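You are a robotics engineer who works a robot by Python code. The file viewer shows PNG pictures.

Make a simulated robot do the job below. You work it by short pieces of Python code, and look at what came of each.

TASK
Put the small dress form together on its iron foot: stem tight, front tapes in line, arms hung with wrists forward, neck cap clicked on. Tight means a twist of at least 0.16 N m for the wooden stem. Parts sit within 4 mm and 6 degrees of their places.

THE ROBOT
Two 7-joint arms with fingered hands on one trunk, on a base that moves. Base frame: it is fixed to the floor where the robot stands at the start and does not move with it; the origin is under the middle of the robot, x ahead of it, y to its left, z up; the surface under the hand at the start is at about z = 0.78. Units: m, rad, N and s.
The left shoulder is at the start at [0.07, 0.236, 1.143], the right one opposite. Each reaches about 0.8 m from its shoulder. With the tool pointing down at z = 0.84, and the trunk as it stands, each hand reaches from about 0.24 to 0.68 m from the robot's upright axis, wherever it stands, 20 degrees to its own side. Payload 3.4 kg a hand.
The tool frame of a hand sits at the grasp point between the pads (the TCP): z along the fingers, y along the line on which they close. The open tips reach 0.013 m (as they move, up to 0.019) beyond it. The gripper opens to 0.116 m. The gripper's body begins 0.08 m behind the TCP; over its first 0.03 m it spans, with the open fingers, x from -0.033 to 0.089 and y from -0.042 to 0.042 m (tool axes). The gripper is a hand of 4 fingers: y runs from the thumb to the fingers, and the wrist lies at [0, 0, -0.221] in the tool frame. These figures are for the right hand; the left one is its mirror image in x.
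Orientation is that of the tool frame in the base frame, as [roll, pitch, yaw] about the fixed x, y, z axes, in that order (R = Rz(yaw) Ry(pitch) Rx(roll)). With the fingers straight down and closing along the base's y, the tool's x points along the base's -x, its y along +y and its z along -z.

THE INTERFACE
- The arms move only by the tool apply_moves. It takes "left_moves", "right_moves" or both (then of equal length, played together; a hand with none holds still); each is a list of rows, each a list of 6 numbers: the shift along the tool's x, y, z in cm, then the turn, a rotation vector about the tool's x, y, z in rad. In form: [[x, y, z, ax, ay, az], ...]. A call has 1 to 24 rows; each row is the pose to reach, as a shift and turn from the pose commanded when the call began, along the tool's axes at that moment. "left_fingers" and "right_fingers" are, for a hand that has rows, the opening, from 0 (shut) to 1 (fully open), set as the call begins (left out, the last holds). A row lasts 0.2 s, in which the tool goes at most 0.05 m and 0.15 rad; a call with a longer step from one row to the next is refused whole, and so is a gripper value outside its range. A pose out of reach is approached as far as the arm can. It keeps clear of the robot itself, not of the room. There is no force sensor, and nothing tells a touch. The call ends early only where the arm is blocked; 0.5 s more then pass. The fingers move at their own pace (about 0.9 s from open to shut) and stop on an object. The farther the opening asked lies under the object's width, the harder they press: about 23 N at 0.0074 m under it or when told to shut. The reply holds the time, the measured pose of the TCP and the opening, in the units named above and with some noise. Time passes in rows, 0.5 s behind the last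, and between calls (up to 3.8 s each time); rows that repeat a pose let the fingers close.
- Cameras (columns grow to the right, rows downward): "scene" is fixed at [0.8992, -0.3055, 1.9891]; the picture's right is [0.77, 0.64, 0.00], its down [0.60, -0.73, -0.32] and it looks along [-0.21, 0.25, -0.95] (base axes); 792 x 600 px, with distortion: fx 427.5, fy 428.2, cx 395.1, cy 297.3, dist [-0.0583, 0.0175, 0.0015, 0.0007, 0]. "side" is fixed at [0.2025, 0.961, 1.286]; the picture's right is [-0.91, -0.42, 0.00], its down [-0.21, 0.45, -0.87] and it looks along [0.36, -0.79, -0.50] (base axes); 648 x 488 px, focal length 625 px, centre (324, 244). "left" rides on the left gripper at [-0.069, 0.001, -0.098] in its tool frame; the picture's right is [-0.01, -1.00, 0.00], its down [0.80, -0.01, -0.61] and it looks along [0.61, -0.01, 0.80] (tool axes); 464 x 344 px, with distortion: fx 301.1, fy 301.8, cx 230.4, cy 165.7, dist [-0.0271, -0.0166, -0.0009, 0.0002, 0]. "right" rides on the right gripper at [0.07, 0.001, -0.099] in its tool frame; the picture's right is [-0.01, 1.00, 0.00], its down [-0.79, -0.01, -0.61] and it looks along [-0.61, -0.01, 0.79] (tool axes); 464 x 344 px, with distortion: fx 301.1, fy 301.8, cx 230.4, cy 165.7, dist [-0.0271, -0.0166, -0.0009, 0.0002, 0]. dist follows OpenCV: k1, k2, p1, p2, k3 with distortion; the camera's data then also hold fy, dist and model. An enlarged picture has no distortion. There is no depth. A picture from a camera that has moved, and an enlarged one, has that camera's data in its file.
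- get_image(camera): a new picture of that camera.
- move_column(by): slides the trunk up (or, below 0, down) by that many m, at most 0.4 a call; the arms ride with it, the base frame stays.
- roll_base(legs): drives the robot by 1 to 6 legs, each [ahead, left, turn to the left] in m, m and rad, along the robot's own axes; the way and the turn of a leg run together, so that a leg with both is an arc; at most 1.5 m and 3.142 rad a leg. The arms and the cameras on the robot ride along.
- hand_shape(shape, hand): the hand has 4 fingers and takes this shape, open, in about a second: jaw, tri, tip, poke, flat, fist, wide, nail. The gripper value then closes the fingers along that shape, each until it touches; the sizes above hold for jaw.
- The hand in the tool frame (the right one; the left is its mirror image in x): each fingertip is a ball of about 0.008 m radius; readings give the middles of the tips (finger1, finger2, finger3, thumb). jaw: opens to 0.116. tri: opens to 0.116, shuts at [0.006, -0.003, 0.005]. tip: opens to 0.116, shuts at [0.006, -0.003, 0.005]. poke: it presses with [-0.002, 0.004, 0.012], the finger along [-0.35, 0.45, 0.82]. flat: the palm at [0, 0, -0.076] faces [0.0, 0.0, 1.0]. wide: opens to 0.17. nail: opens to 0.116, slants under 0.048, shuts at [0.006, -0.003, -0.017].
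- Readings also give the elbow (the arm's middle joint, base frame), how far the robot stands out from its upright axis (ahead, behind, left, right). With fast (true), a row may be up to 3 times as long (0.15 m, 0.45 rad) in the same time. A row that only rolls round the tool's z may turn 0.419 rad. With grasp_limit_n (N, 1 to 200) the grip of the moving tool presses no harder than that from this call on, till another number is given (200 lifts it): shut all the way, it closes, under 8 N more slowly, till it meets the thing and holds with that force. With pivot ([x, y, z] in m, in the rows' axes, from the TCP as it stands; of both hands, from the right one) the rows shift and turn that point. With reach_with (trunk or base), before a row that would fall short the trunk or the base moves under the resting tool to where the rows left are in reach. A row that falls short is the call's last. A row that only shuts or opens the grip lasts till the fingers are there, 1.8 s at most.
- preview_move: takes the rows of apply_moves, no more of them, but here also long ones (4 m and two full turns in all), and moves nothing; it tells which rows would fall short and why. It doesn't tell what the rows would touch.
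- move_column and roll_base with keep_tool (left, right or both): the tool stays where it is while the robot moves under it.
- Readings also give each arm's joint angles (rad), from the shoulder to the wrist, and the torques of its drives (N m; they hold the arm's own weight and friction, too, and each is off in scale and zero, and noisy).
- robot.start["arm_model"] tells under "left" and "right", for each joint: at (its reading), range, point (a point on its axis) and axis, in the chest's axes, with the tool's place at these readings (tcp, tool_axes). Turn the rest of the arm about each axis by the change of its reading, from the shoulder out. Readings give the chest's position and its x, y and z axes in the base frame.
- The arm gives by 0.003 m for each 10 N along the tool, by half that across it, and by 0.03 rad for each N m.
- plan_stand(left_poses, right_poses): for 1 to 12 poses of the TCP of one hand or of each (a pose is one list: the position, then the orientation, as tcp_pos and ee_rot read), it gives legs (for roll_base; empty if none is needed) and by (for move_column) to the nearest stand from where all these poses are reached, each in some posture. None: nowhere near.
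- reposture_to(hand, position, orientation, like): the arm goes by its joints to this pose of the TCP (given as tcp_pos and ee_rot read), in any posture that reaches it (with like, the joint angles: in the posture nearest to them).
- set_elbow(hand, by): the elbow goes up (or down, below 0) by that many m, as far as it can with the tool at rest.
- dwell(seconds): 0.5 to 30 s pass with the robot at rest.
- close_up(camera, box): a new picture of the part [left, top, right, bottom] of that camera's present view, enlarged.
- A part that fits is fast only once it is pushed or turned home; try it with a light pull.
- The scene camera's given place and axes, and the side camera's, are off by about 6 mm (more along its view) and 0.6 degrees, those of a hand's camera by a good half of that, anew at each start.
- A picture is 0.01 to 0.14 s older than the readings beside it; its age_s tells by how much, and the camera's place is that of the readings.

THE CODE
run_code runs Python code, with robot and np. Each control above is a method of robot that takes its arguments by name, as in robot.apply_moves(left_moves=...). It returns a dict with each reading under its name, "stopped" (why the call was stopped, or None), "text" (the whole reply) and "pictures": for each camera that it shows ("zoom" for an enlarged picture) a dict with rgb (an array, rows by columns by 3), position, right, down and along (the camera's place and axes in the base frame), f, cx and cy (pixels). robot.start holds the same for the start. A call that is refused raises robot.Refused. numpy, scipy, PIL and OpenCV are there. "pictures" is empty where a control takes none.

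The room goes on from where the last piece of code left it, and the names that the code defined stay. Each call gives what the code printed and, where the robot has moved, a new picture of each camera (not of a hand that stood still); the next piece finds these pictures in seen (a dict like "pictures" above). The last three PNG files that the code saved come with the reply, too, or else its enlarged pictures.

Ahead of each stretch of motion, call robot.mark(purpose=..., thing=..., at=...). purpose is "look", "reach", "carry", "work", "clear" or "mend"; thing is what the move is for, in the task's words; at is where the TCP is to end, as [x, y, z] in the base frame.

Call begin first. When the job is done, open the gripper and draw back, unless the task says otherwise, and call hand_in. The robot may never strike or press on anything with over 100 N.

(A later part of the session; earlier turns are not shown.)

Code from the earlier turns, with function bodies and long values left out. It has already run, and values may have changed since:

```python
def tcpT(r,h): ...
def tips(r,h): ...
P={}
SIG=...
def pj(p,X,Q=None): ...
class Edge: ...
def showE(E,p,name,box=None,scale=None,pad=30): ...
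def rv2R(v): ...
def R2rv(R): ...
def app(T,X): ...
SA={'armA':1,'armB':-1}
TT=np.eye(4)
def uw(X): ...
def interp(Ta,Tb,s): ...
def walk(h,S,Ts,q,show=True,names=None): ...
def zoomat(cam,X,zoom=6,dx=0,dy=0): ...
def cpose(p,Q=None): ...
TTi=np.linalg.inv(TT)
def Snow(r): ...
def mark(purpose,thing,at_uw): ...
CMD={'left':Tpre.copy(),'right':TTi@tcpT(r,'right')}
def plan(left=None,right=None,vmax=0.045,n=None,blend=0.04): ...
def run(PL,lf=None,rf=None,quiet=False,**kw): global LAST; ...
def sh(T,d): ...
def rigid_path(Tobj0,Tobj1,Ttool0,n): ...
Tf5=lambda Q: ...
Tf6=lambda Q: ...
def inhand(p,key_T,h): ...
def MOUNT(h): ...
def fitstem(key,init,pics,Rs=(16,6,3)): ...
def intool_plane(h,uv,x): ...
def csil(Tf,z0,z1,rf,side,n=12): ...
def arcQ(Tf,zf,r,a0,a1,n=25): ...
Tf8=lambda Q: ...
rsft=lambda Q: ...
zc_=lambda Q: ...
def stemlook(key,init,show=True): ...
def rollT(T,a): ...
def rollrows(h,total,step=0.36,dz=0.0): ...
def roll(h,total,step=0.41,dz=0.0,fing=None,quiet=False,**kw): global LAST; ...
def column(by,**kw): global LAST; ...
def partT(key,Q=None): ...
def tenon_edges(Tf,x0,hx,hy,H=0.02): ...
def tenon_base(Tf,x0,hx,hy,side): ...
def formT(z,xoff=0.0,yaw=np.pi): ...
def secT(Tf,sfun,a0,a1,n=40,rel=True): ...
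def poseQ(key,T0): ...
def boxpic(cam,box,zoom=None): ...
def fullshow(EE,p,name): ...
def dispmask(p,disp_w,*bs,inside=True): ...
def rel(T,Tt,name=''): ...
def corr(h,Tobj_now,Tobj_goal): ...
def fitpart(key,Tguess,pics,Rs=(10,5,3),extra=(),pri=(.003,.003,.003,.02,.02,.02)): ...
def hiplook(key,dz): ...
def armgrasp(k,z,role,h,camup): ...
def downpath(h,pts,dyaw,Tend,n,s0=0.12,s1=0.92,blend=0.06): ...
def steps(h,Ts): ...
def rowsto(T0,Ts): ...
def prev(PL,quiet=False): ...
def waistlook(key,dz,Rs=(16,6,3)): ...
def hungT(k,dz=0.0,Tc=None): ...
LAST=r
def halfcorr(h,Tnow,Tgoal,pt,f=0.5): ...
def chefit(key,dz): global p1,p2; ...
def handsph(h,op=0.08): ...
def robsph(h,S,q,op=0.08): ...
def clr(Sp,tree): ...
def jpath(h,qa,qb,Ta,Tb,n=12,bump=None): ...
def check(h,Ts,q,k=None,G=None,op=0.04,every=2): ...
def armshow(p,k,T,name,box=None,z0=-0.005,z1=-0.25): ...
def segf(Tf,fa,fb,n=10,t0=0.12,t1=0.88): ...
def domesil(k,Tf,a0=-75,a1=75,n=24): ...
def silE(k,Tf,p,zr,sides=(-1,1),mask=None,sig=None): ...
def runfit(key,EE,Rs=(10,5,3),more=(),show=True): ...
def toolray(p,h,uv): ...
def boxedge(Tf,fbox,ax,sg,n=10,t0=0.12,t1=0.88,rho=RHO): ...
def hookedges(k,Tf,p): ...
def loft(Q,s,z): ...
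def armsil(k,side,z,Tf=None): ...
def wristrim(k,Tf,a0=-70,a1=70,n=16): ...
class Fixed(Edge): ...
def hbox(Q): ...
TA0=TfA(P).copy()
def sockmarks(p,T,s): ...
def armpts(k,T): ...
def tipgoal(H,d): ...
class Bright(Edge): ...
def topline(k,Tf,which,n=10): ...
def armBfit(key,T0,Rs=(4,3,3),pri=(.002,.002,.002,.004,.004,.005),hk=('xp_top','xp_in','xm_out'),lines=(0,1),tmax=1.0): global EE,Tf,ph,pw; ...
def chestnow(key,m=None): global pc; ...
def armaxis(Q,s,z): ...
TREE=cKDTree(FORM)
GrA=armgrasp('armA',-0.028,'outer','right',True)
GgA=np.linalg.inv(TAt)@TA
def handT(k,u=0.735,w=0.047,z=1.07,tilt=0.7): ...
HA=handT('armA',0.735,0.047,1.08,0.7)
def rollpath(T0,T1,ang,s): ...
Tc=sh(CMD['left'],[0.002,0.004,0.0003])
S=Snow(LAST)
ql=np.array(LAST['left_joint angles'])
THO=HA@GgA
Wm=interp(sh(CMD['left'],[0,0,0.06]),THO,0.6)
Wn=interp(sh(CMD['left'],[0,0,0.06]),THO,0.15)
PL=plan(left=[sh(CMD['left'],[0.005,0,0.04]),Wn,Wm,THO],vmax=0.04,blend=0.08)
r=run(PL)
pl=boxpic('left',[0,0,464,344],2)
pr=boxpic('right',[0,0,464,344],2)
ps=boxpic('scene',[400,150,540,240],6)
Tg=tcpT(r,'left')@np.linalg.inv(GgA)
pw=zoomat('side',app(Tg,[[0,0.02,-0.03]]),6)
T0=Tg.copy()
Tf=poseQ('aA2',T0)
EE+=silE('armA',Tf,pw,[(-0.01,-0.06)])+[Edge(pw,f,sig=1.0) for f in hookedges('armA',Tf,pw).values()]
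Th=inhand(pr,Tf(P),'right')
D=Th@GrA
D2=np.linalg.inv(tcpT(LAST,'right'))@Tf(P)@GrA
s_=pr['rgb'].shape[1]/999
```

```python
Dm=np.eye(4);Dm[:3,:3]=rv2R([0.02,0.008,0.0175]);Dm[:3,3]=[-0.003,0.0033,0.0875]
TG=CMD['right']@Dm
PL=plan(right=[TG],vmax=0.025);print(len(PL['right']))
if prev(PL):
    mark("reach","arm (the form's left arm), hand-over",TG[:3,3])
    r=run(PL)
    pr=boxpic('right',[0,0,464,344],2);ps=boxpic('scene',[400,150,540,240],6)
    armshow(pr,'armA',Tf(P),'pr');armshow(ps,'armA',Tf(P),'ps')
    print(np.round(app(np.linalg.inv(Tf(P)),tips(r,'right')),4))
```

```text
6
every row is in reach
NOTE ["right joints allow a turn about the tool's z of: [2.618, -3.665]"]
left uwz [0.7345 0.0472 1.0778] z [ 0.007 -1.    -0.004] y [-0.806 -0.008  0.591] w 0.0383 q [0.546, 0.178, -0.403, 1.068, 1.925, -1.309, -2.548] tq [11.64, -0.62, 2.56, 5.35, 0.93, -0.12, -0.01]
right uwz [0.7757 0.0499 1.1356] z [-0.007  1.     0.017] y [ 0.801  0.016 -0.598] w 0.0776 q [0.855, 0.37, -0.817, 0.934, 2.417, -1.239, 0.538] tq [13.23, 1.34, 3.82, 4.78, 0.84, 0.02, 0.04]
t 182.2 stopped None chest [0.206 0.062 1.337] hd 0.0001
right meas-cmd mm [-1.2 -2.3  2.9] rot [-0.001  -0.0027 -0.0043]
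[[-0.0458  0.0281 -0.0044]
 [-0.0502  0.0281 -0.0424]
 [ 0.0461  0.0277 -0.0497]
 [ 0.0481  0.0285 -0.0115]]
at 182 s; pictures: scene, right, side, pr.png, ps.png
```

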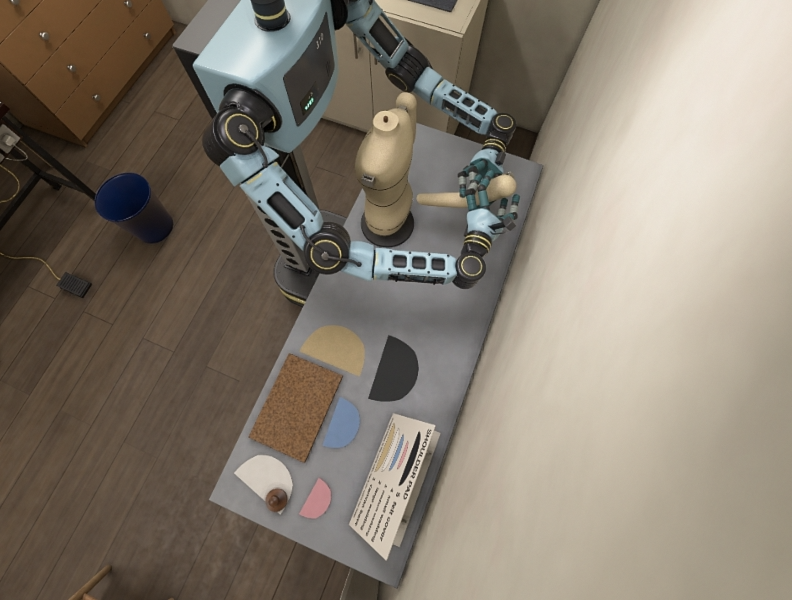

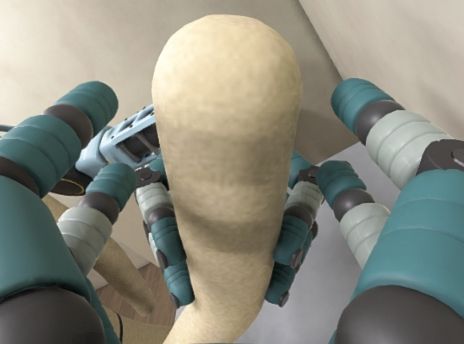

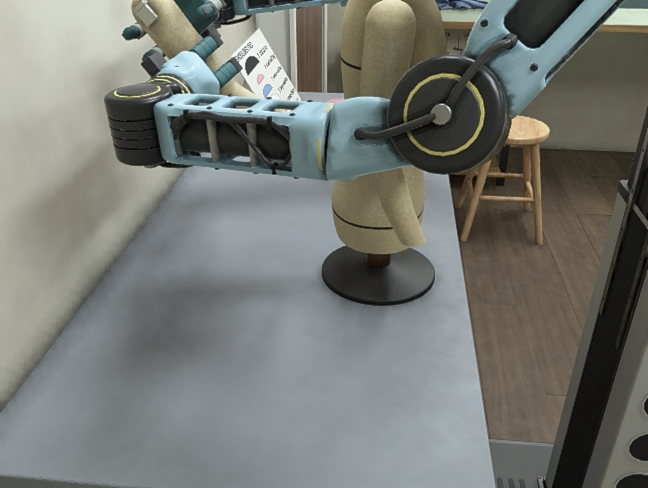

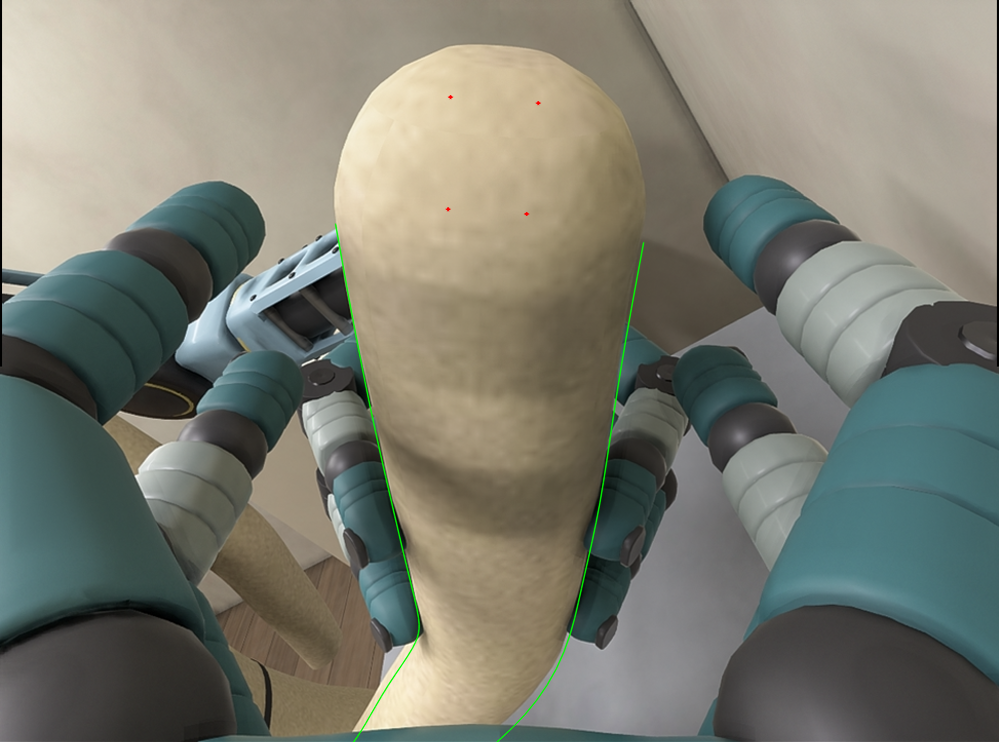

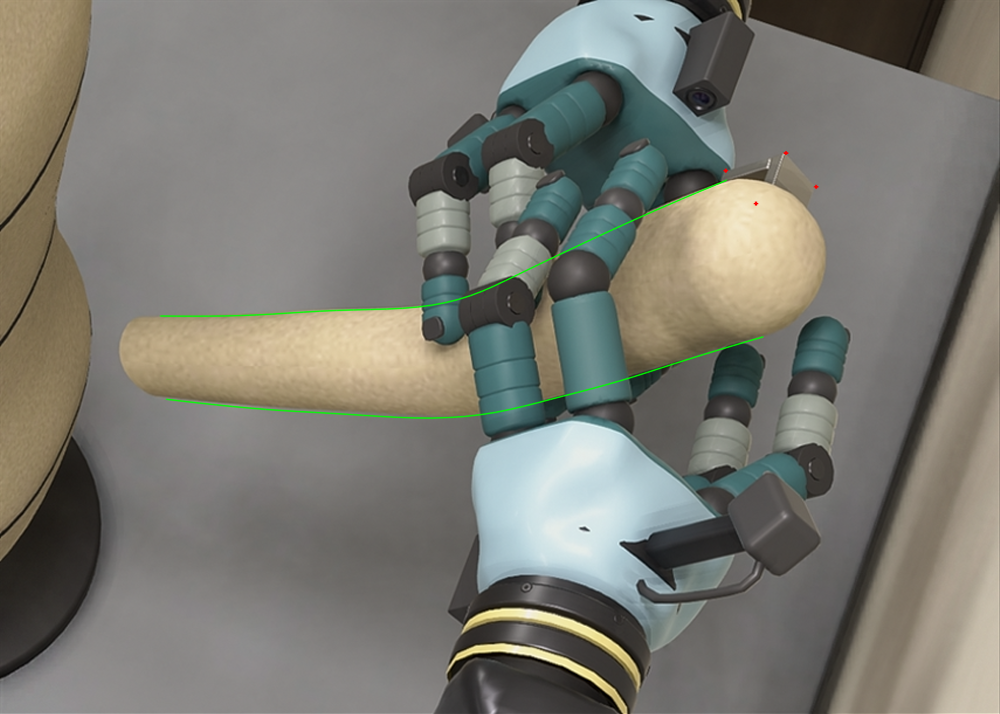

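```python
r=run({'right':[CMD['right'].copy()]},rf=0.28)
print(r['right_fingertips'],r['left_fingertips'])
pr=boxpic('right',[0,0,464,344],2);armshow(pr,'armA',Tf(P),'pr');
```

```text
NOTE ["right joints allow a turn about the tool's z of: [2.618, -3.665]"]
left uwz [0.7345 0.0468 1.0778] z [ 0.007 -1.    -0.005] y [-0.806 -0.009  0.591] w 0.0383 q [0.546, 0.178, -0.405, 1.07, 1.925, -1.307, -2.546] tq [11.57, 0.4, 2.69, 5.38, 0.85, -0.02, 0.02]
right uwz [0.7756 0.0504 1.1356] z [-0.007  1.     0.018] y [ 0.802  0.016 -0.597] w 0.0439 q [0.853, 0.37, -0.817, 0.935, 2.417, -1.237, 0.536] tq [13.3, 1.8, 4.15, 4.85, 0.99, -0.08, 0.06]
t 183.5 stopped None chest [0.206 0.062 1.337] hd 0.0001
right meas-cmd mm [-1.3 -1.7  2.9] rot [-0.0005 -0.0047 -0.0045]
[[0.0194, 0.0311, 0.0045], [-0.0186, 0.0305, 0.0049], [-0.0192, -0.0274, 0.0039], [0.019, -0.0291, 0.004]] [[-0.0184, 0.0259, 0.0044], [0.019, 0.0267, 0.0036], [0.0186, -0.0259, 0.0043], [-0.0179, -0.0247, 0.0033]]
at 184 s; pictures: scene, right, side, pr.png
```

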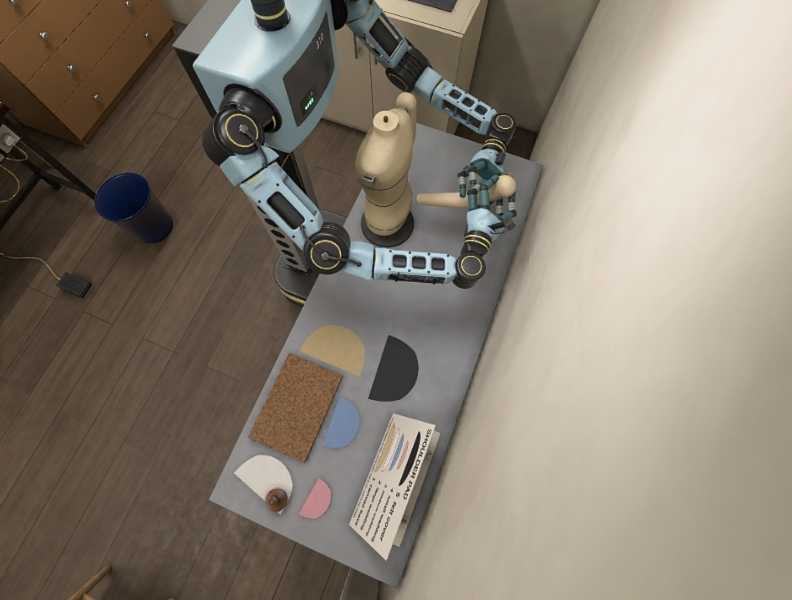

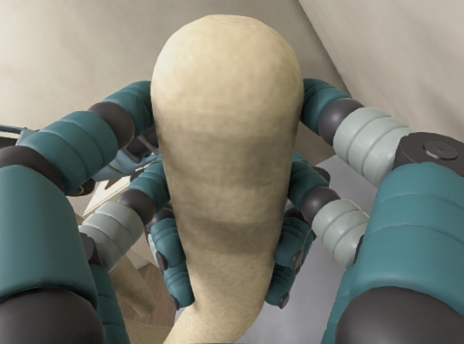

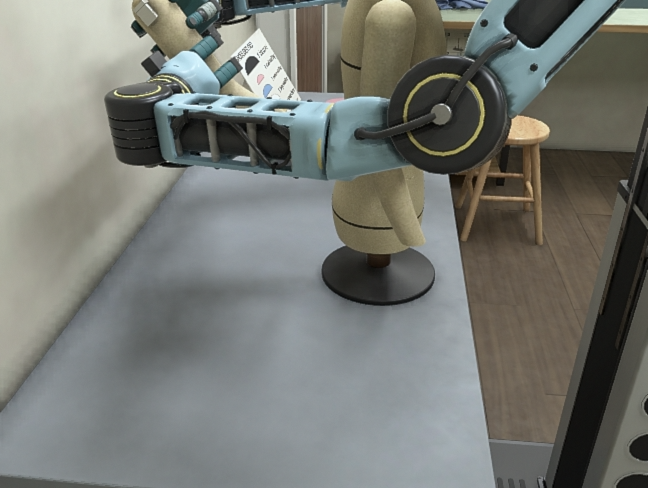

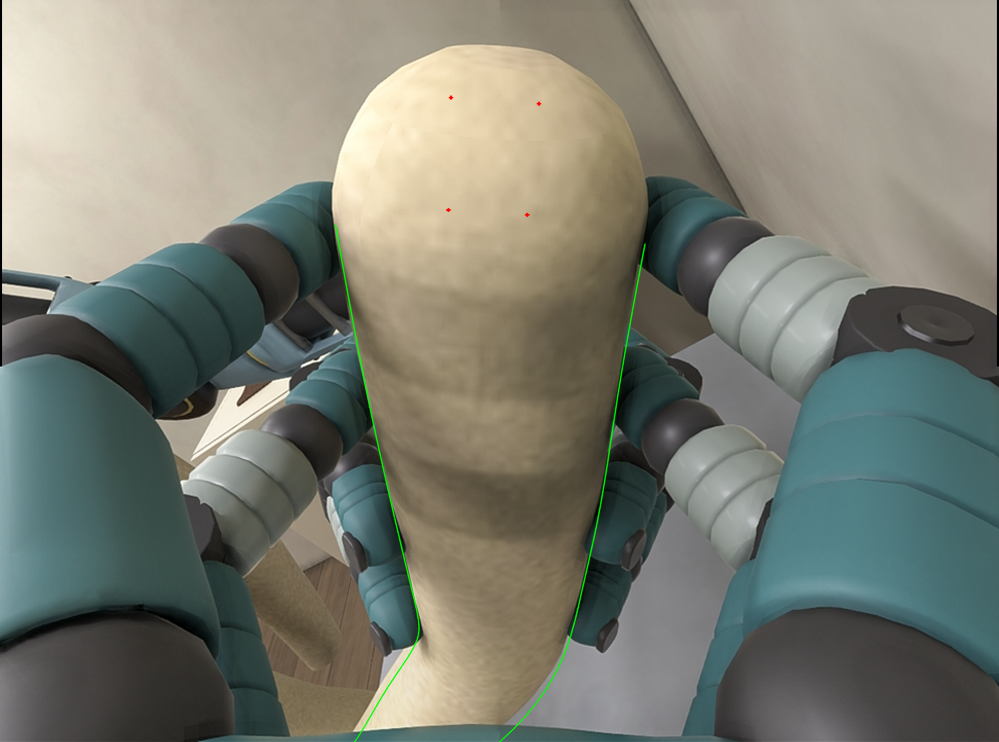

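```python
TG=sh(CMD['left'],[0.0,0.075,0.0])
PL=plan(left=[TG],vmax=0.03);PL['left']=[CMD['left'].copy()]+PL['left']
mark("clear","arm (the form's left arm), handed over",TG[:3,3])
r=run(PL,lf=0.68)
print(r['right_fingertips'])
pl=boxpic('left',[0,0,464,344],2);pr=boxpic('right',[0,0,464,344],2);ps=boxpic('scene',[400,150,540,240],6);pw=boxpic('side',[100,0,300,125],5)
armshow(pl,'armA',Tf(P),'pl');armshow(pw,'armA',Tf(P),'pw');armshow(ps,'armA',Tf(P),'ps');
```

```text
NOTE ["left joints allow a turn about the tool's z of: [0.349, -5.76]"]
left uwz [0.7336 0.1235 1.0804] z [ 0.007 -1.    -0.004] y [-0.806 -0.008  0.591] w 0.078 q [0.536, 0.309, -0.347, 1.063, 2.009, -1.429, -2.566] tq [10.87, 0.95, 2.61, 4.91, 0.72, -0.07, 0.0]
right uwz [0.7755 0.0502 1.1355] z [-0.009  1.     0.018] y [ 0.802  0.018 -0.597] w 0.044 q [0.853, 0.37, -0.817, 0.932, 2.417, -1.241, 0.534] tq [13.96, 0.86, 3.97, 4.83, 1.06, -0.06, 0.03]
t 186.6 stopped None chest [0.207 0.061 1.338] hd 0.0001
left meas-cmd mm [-1.3  0.5  0.4] rot [0.0029 0.0002 0.0008]
[[0.0194, 0.0311, 0.0045], [-0.0186, 0.0305, 0.0049], [-0.0192, -0.0274, 0.0039], [0.019, -0.0291, 0.004]]
at 187 s; pictures: scene, left, side, pl.png, pw.png, ps.png
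```

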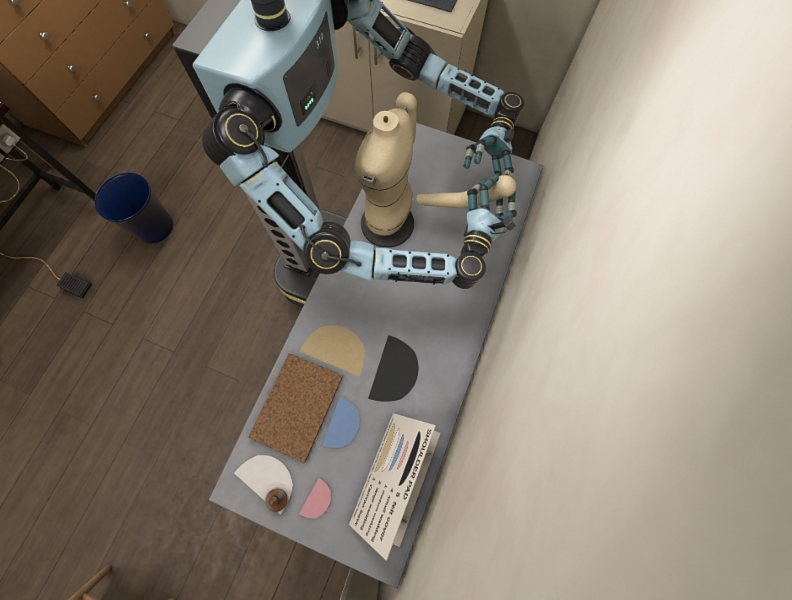

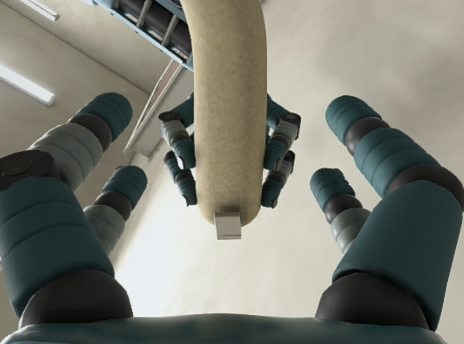

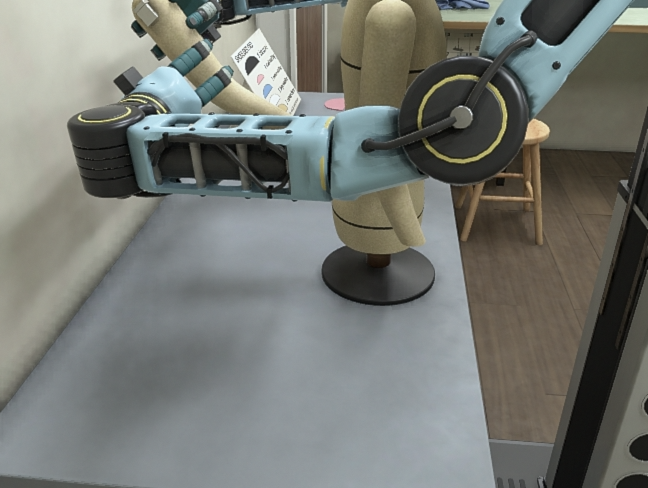

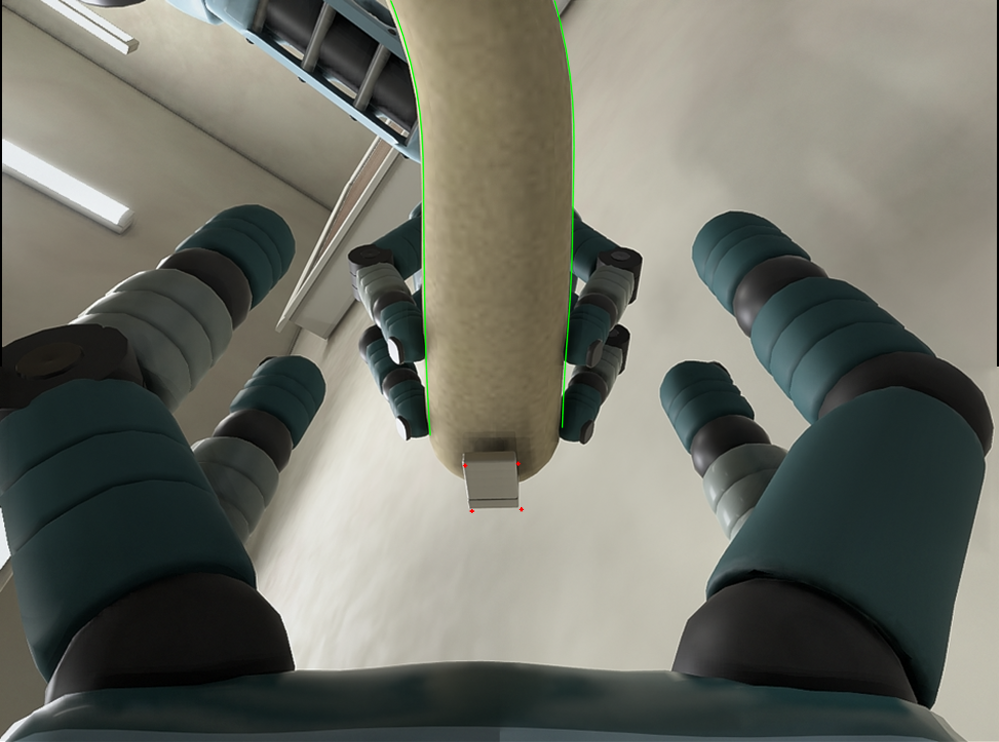

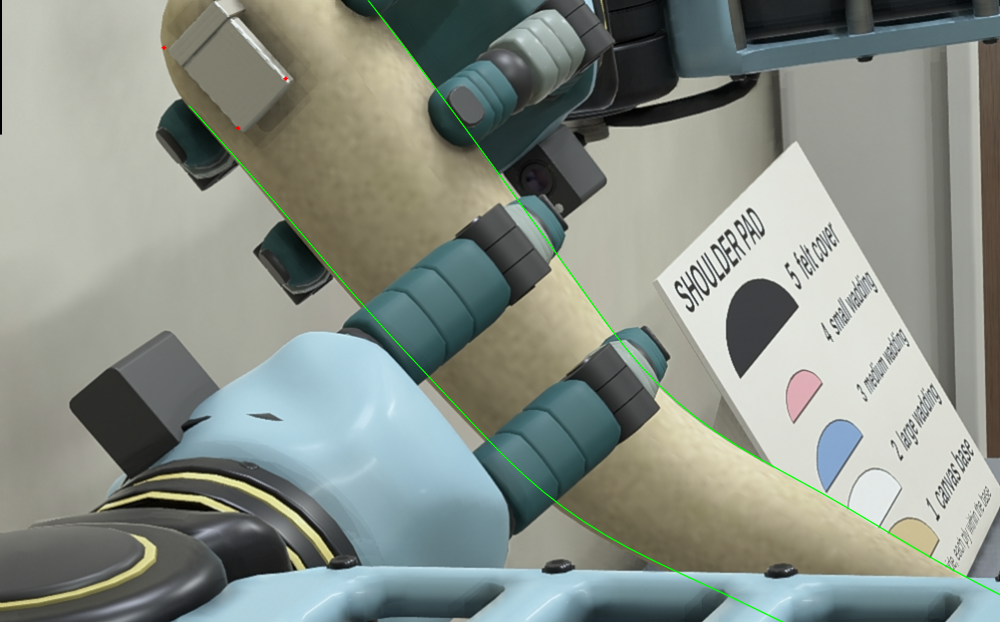

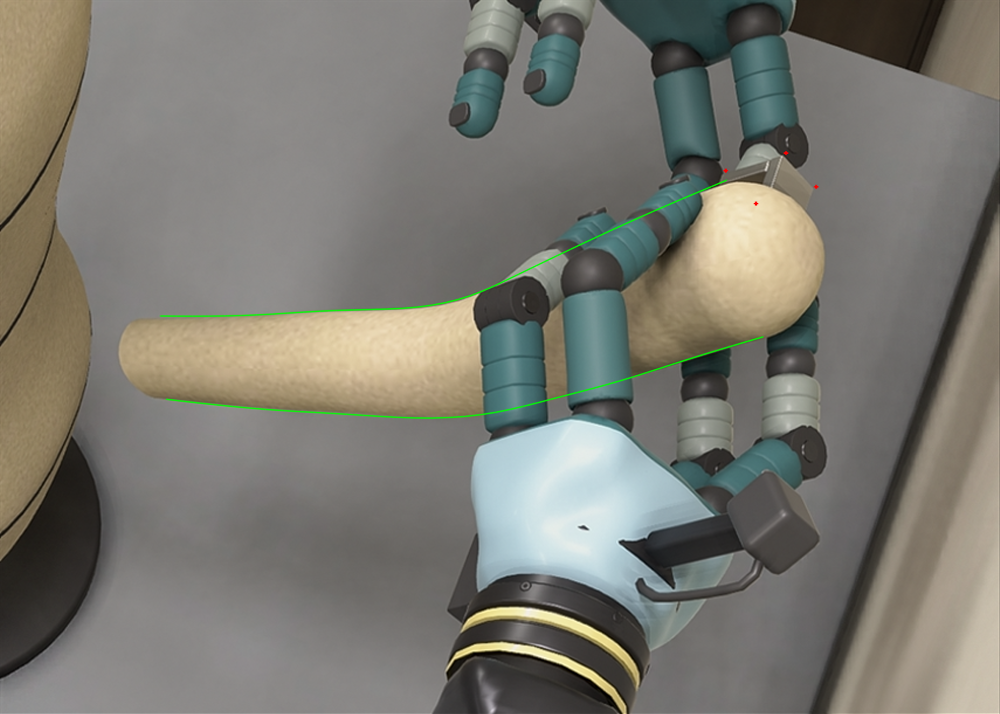

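```python
TfA2=Tf;T0=TfA2(P).copy();T0[:3,3]+=TT[:3,:3]@[-0.0007,-0.0005,0.0003]
Tf=poseQ('aA3',T0);SIG['aA3']=[.003]*3+[.03]*3
for p_ in(pl,pr): SIG[p_['key']]=[.003]*3+[.004]*3
pwh=zoomat('side',app(T0,[[0,0.02,-0.03]]),6);ph=zoomat('scene',app(T0,[[0,0,-0.01]]),6);plh=boxpic('left',[190,195,268,253]);plh['key']=pl['key']
EE=silE('armA',Tf,pl,[(-0.004,-0.13)])+silE('armA',Tf,pr,[(-0.004,-0.14)])
EE+=silE('armA',Tf,ps,[(-0.004,-0.25)],mask=dispmask(ps,1000,(465,150,720,320),(470,360,645,450),inside=False))+[Edge(ps,wristrim('armA',Tf))]
EE+=silE('armA',Tf,pw,[(-0.004,-0.25)],mask=dispmask(pw,1000,(170,90,340,320),(370,10,420,50),(495,165,520,200),(560,265,610,330),(430,385,480,430),(575,510,680,570),(690,410,950,570)))
runfit('aA3',EE,Rs=(10,6),show=False)
EE+=[Edge(pwh,f,sig=1.0) for f in hookedges('armA',Tf,pwh).values()]
HE=hookedges('armA',Tf,ph);print(list(HE))
HL=hookedges('armA',Tf,plh)
for sx_,n_ in((1,'xp_in'),(-1,'xm_in')): HL[n_]=boxedge(Tf,hbox,2,{0:sx_,1:-SA['armA']})
EE+=[Edge(plh,HL[n_],sig=2.0) for n_ in('xp_in','xm_in','in_top','out_bot')]
EE+=[Edge(ph,f,sig=0.7) for n_,f in HE.items() if n_ in('in_top','xm_top','xp_in')]
SD=runfit('aA3',EE,Rs=(14,8,5,4,3))
rel(Tf(P),HA);print(np.round(np.linalg.inv(Tf(P))@tcpT(LAST,'right'),4));print(P[pl['key']],P[pr['key']])
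fullshow(EE,plh,'plh');fullshow(EE,pwh,'pw');uvh=pj(ph,app(Tf(P),[[0,0,-0.008]]))[0];showE(EE,ph,'ph',box=[uvh[0]-70,uvh[1]-60,uvh[0]+70,uvh[1]+50]);
```

```text
['xp_in', 'xp_bot', 'xm_out', 'xm_top', 'in_top', 'out_bot']
rms 0.59 n 396
sd [0.0001 0.0001 0.     0.002  0.0014 0.0024] [(31, 0.9), (30, 0.7), (33, 0.8), (34, 0.5), (32, 1.2), (42, 0.9), (16, 1.0), (24, 1.7), (27, 1.1), (10, 0.2), (10, 0.3), (2, 0.3), (9, 0.7), (10, 0.9), (10, 1.1), (10, 1.0), (10, 1.0), (9, 1.0), (9, 0.4), (10, 0.2), (10, 0.2)]
 offset mm [-0.22  1.24 -2.84] rot [0.0297 0.0189 0.0158]
[[ 0.0791 -0.9968 -0.0128 -0.    ]
 [-0.0058  0.0124 -0.9999  0.0324]
 [ 0.9969  0.0791 -0.0048 -0.0267]
 [ 0.      0.      0.      1.    ]]
[ 0.0006  0.002   0.0018 -0.0073 -0.0015 -0.0016] [ 0.0009  0.0029  0.0022  0.001   0.0015 -0.0025]
at 187 s; pictures: plh.png, pw.png, ph.png
```

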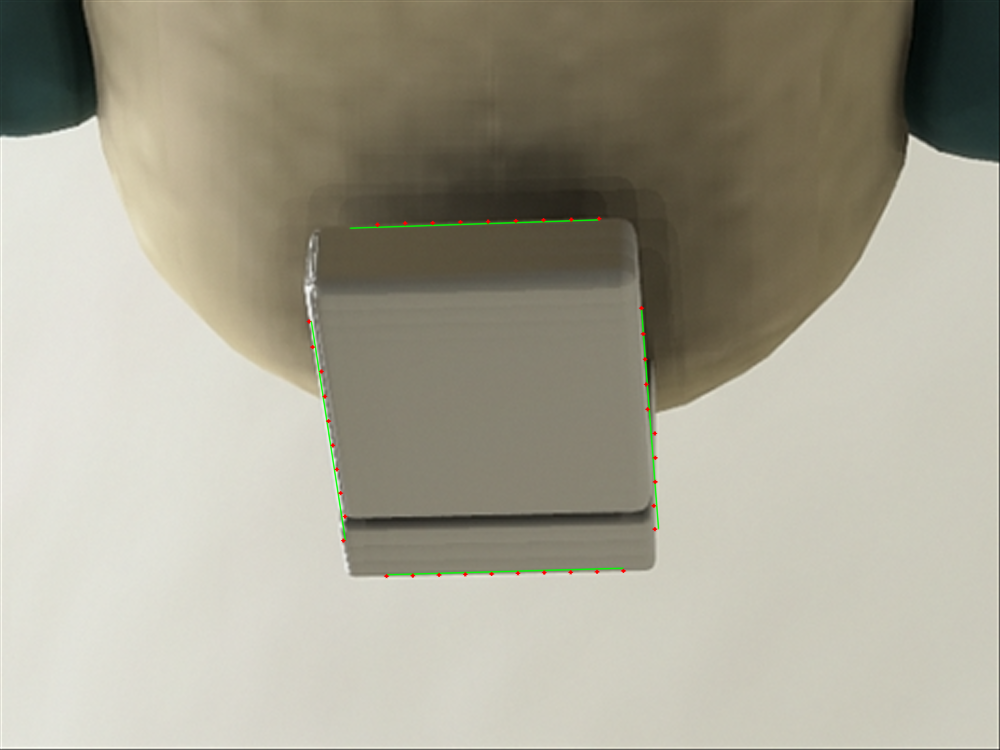

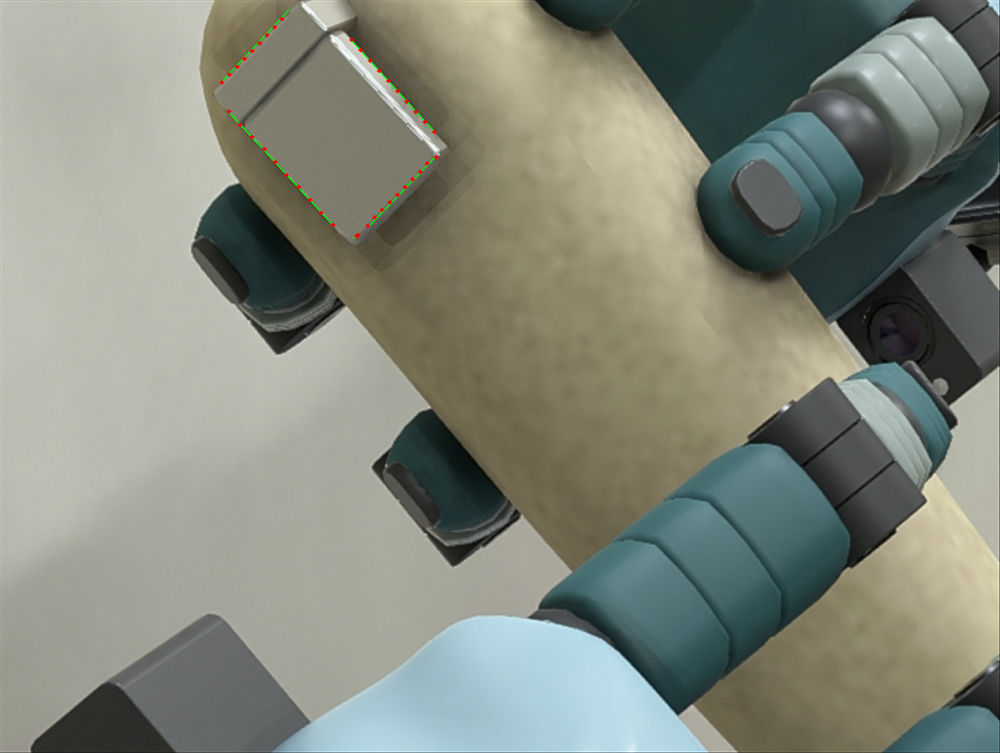

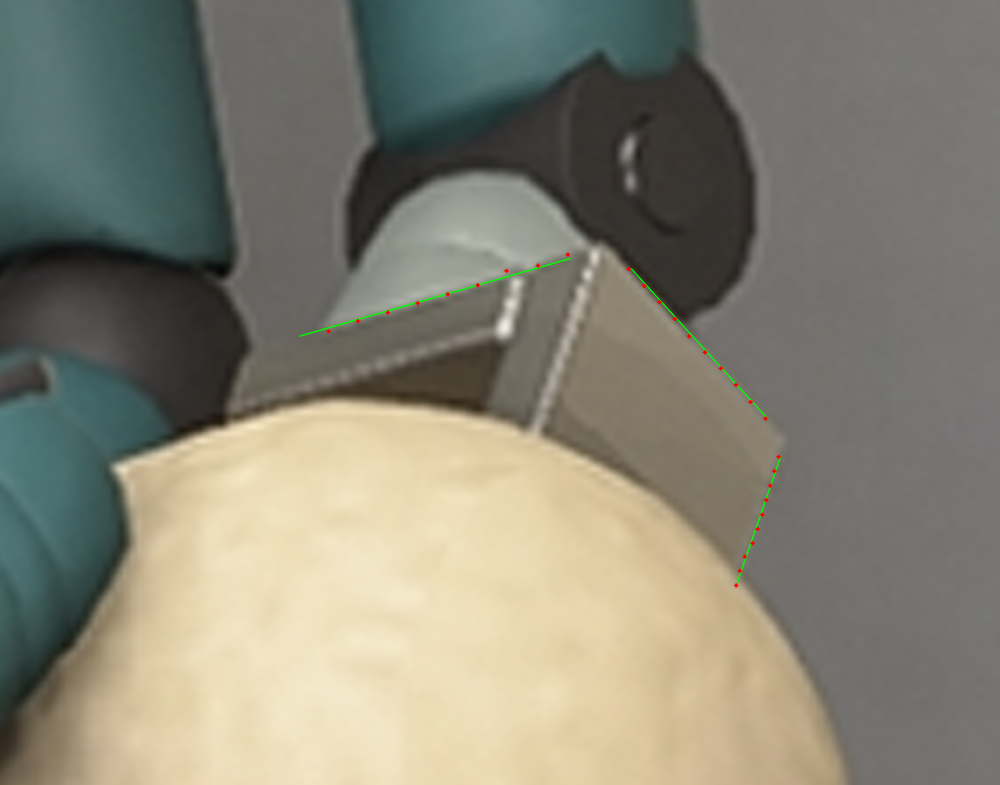

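```python
def camT(p):
    R,o=cpose(p);T=np.eye(4);T[:3,:3]=R.T;T[:3,3]=o;return T
ARMinCAM=np.linalg.inv(camT(pr))@Tf(P);KEYR=P[pr['key']].copy()
Tread=TTi@tcpT(LAST,'right');GRread=np.linalg.inv(TTi@Tf(P))@Tread
OFFp=Tread[:3,3]-CMD['right'][:3,3];OFFr=Tread[:3,:3]@CMD['right'][:3,:3].T;print(OFFp,R2rv(OFFr))
def cmdfor(Tobj):
    T=Tobj@GRread;T[:3,3]-=OFFp;T[:3,:3]=OFFr.T@T[:3,:3];return T
Tcn,EC=chestnow('cheG');TC2=Tcn.copy()
HUA=hungT('armA',0,TC2)
S=Snow(LAST);Si=np.linalg.inv(S);ql=np.array(LAST['left_joint angles']);qr=np.array(LAST['right_joint angles'])
THV=cmdfor(sh(hungT('armA',0.030,TC2),[0,-0.004,0]))
Wa=interp(CMD['right'],THV,0.25);Wa[:3,3]=[0.72,-0.106,1.155]
Wb=interp(CMD['right'],THV,0.85);Wb[:3,3]=[0.535,-0.131,1.175]
PARK=CMD['left'].copy();PARK[:3,:3]=rv2R([np.pi/2,0,0])@PARK[:3,:3];PARK[:3,3]=[0.34,0.55,0.93];print(np.round(PARK,2))
Wl=interp(CMD['left'],PARK,0.45);Wl[:3,3]=[0.63,0.40,1.01]
PL=plan(right=[Wa,Wb,THV],left=[Wl,PARK],vmax=0.048,blend=0.08);print(len(PL['left']),steps('right',PL['right']),steps('left',PL['left']),THV[:3,3])
check('right',PL['right'],qr,'armA',np.linalg.inv(TTi@Tf(P))@CMD['right'],op=0.044,every=2)
check('left',PL['left'],ql,op=0.08,every=2)
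q_=walk('left',S,PL['left'],ql,show=False)[-1]
for dw in(0,-0.1,-0.2,-0.3): print(dw,clr(robsph('left',sh(S,[0,dw,0]),q_,0.08),TREE))
ok=prev(PL)
```

```text
[-0.0013 -0.0019  0.0028] [-0.0005 -0.0047 -0.0025]
rms 0.1 n 124
sd [0.0002 0.0002 0.0003 0.0018 0.0014 0.0029] [(90, 0.12), (28, 0.14)]
chest offset mm [0.12 0.64 0.03] rot [-0.0008 -0.0002 -0.    ]
neck px shift [[ 0.95 -1.25]] sockets [array([ 0.81, -0.85]), array([ 0.88, -1.24])]
[[ 0.59 -0.81  0.01  0.34]
 [-0.81 -0.59  0.    0.55]
 [ 0.   -0.01 -1.    0.93]
 [ 0.    0.    0.    1.  ]]
16 (np.float64(0.028), np.float64(0.068)) (np.float64(0.046), np.float64(0.119)) [ 0.4955 -0.0923  1.1692]
0 [0.773 0.043 1.134] [ 0.85  0.38 -0.81  0.93  2.42 -1.26  0.53] [0.123, 22.0, 0.062, 0.292] [0.031, 29.0, 0.087, 0.195] 
2 [ 0.756 -0.006  1.141] [ 0.78  0.53 -0.77  1.08  2.45 -1.29  0.51] [0.141, 2.0, 0.078, 0.299] [0.032, 29.0, 0.105, 0.192] 
4 [ 0.735 -0.057  1.148] [ 0.7   0.67 -0.7   1.19  2.49 -1.34  0.46] [0.138, 1.0, 0.099, 0.307] [0.053, 29.0, 0.128, 0.189] 
6 [ 0.696 -0.098  1.156] [ 0.53  0.82 -0.56  1.38  2.51 -1.36  0.39] [0.123, 0.0, 0.137, 0.316] [0.074, 29.0, 0.169, 0.182] 
8 [ 0.644 -0.116  1.163] [ 0.24  0.92 -0.32  1.62  2.51 -1.34  0.3 ] [0.095, 0.0, 0.19, 0.324] [0.081, 29.0, 0.225, 0.172] 
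10 [ 0.588 -0.124  1.169] [-0.11  0.96 -0.03  1.85  2.51 -1.32  0.18] [0.065, 0.0, 0.247, 0.33] [0.073, 6.0, 0.284, 0.164] 
12 [ 0.532 -0.123  1.173] [-0.46  0.93  0.25  2.05  2.5  -1.32  0.05] [0.046, 0.0, 0.304, 0.336] [0.04, 3.0, 0.343, 0.158] 
14 [ 0.5   -0.097  1.17 ] [-0.6   0.86  0.3   2.2   2.42 -1.27 -0.03] [0.02, 0.0, 0.336, 0.331] [0.009, 3.0, 0.374, 0.15] 
15 [ 0.495 -0.092  1.169] [-0.62  0.85  0.3   2.22  2.41 -1.26 -0.04] [0.018, 0.0, 0.34, 0.331] [0.004, 3.0, 0.378, 0.149] 
0 [0.729 0.138 1.076] [ 0.52  0.35 -0.34  1.1   2.   -1.44 -2.55] [0.117, 5.0, 0.097, 0.224]  
2 [0.701 0.214 1.057] [ 0.42  0.56 -0.31  1.26  1.97 -1.48 -2.5 ] [0.115, 5.0, 0.125, 0.223]  
4 [0.669 0.297 1.036] [ 0.32  0.77 -0.26  1.35  1.93 -1.53 -2.51] [0.125, 4.0, 0.157, 0.208]  
6 [0.631 0.376 1.015] [ 0.17  0.97 -0.18  1.43  1.89 -1.54 -2.57] [0.159, 12.0, 0.195, 0.19]  
8 [0.565 0.434 0.992] [-0.35  1.22  0.11  1.66  1.9  -1.37 -2.62] [0.184, 12.0, 0.261, 0.174]  
10 [0.486 0.474 0.97 ] [-0.8   0.96  0.6   1.91  1.52 -1.47 -2.59] [0.217, 12.0, 0.34, 0.161]  
12 [0.407 0.515 0.949] [-0.86  0.55  0.78  2.1   1.09 -1.64 -2.76] [0.244, 28.0, 0.419, 0.148]  
14 [0.348 0.546 0.932] [-0.99  0.36  0.85  2.17  0.88 -1.53 -2.91] [0.247, 28.0, 0.478, 0.139]  
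15 [0.34 0.55 0.93] [-1.01  0.33  0.86  2.18  0.86 -1.5  -2.93] [0.248, 28.0, 0.486, 0.138]  
0 (np.float64(0.248), 28, np.float64(0.486), np.float64(0.138))
-0.1 (np.float64(0.219), 28, np.float64(0.486), np.float64(0.138))
-0.2 (np.float64(0.143), 19, np.float64(0.486), np.float64(0.138))
-0.3 (np.float64(0.072), 8, np.float64(0.486), np.float64(0.138))
every row is in reach
at 187 s; pictures: scene, side, 805_zoom.png
```

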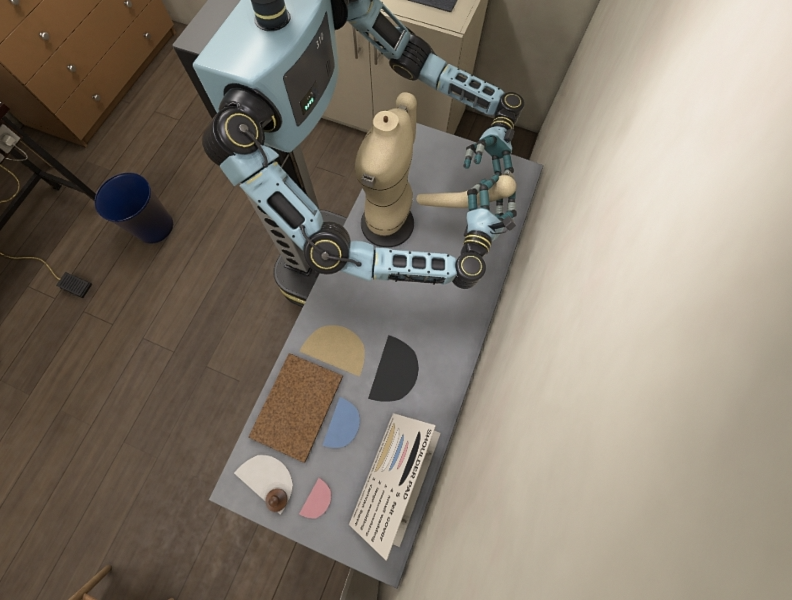

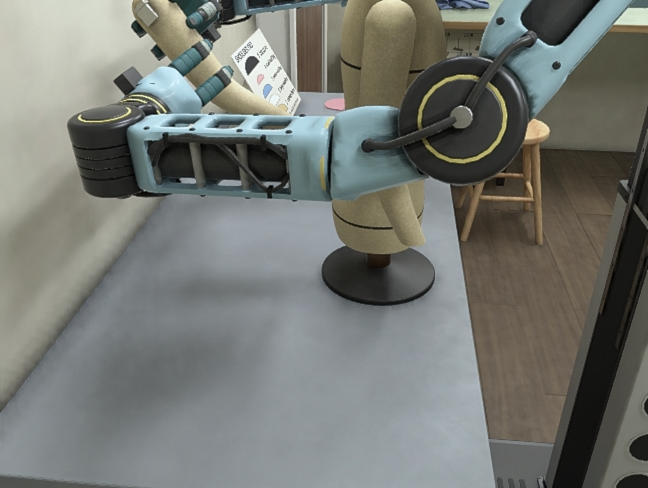

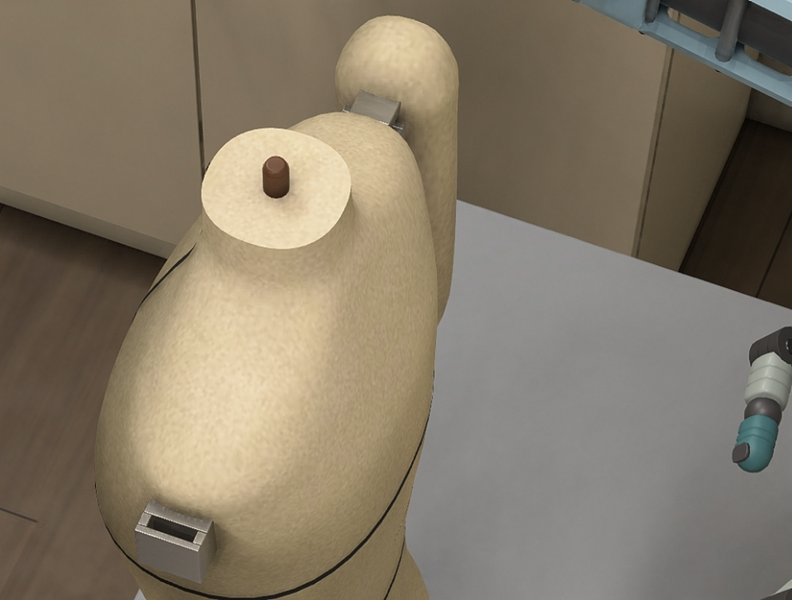

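```python
PARK=rollT(PARK,-0.9);PARK[:3,3]=[0.35,0.53,0.93]
Wl=interp(CMD['left'],PARK,0.45);Wl[:3,3]=[0.63,0.39,1.01]
PL=plan(right=[Wa,Wb,THV],left=[Wl,PARK],vmax=0.048,blend=0.08);print(len(PL['left']),steps('right',PL['right']),steps('left',PL['left']))
check('left',PL['left'],ql,op=0.08,every=4)
if prev(PL):
    mark("carry","arm (the form's left arm)",cmdfor(HUA)[:3,3])
    r=run(PL)
    Tg=tcpT(r,'right')@np.linalg.inv(GRread)
    ph=zoomat('scene',app(Tg,[[0,0,-0.008]]),6);pw=boxpic('side',[300,0,500,260],3);pr=boxpic('right',[0,0,464,344],2)
    uvh=pj(ph,app(Tg,[[0,0,-0.008]]))[0];rel(Tg,HUA)
    armshow(ph,'armA',Tg,'ph',box=[uvh[0]-130,uvh[1]-110,uvh[0]+150,uvh[1]+130],z1=-0.05);armshow(pw,'armA',Tg,'pw');armshow(pr,'armA',Tg,'pr',z1=-0.12);
```

```text
15 (np.float64(0.031), np.float64(0.072)) (np.float64(0.048), np.float64(0.143))
0 [0.729 0.139 1.076] [ 0.5   0.36 -0.34  1.12  2.   -1.42 -2.53] [0.116, 5.0, 0.098, 0.224]  
4 [0.664 0.303 1.033] [ 0.12  0.84 -0.16  1.53  1.95 -1.33 -2.24] [0.122, 4.0, 0.176, 0.201]  
8 [0.544 0.433 0.985] [-0.8   1.08  0.51  1.9   1.75 -1.18 -2.01] [0.176, 13.0, 0.31, 0.166]  
12 [0.382 0.514 0.939] [-0.81  0.28  0.82  2.21  0.84 -1.67 -2.05] [0.238, 28.0, 0.468, 0.142]  
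14 [0.35 0.53 0.93] [-0.81  0.16  0.86  2.23  0.68 -1.67 -2.13] [0.236, 28.0, 0.491, 0.138]  
every row is in reach
NOTE ["left joints allow a turn about the tool's z of: [1.047, -2.967]", "right joints allow a turn about the tool's z of: [3.316, -3.316]"]
left uwz [0.3486 0.5298 0.9299] z [ 0.008 -0.001 -1.   ] y [-0.042 -0.999  0.001] w 0.0781 q [-0.941, 0.281, 0.82, 2.227, 0.784, -1.567, -2.012] tq [-2.89, 4.05, 3.86, 3.44, -0.05, -0.05, -0.04]
right uwz [ 0.4938 -0.0927  1.1716] z [ 0.004  1.    -0.005] y [ 0.997 -0.004  0.074] w 0.0439 q [-0.593, 0.826, 0.302, 2.218, 2.396, -1.278, -0.012] tq [2.72, 5.66, 3.54, 4.29, 1.06, 0.12, 0.0]
t 191.0 stopped None chest [0.202 0.062 1.338] hd 0.0001
left meas-cmd mm [-1.4 -0.2 -0.1] rot [-0.0022 -0.0019 -0.0038]
right meas-cmd mm [-1.7 -0.4  2.4] rot [-0.0002  0.0026  0.001 ]
 offset mm [-0.34 -2.5  29.6 ] rot [0.0003 0.0072 0.0034]
at 191 s; pictures: scene, right, left, side, ph.png, pw.png, pr.png
```

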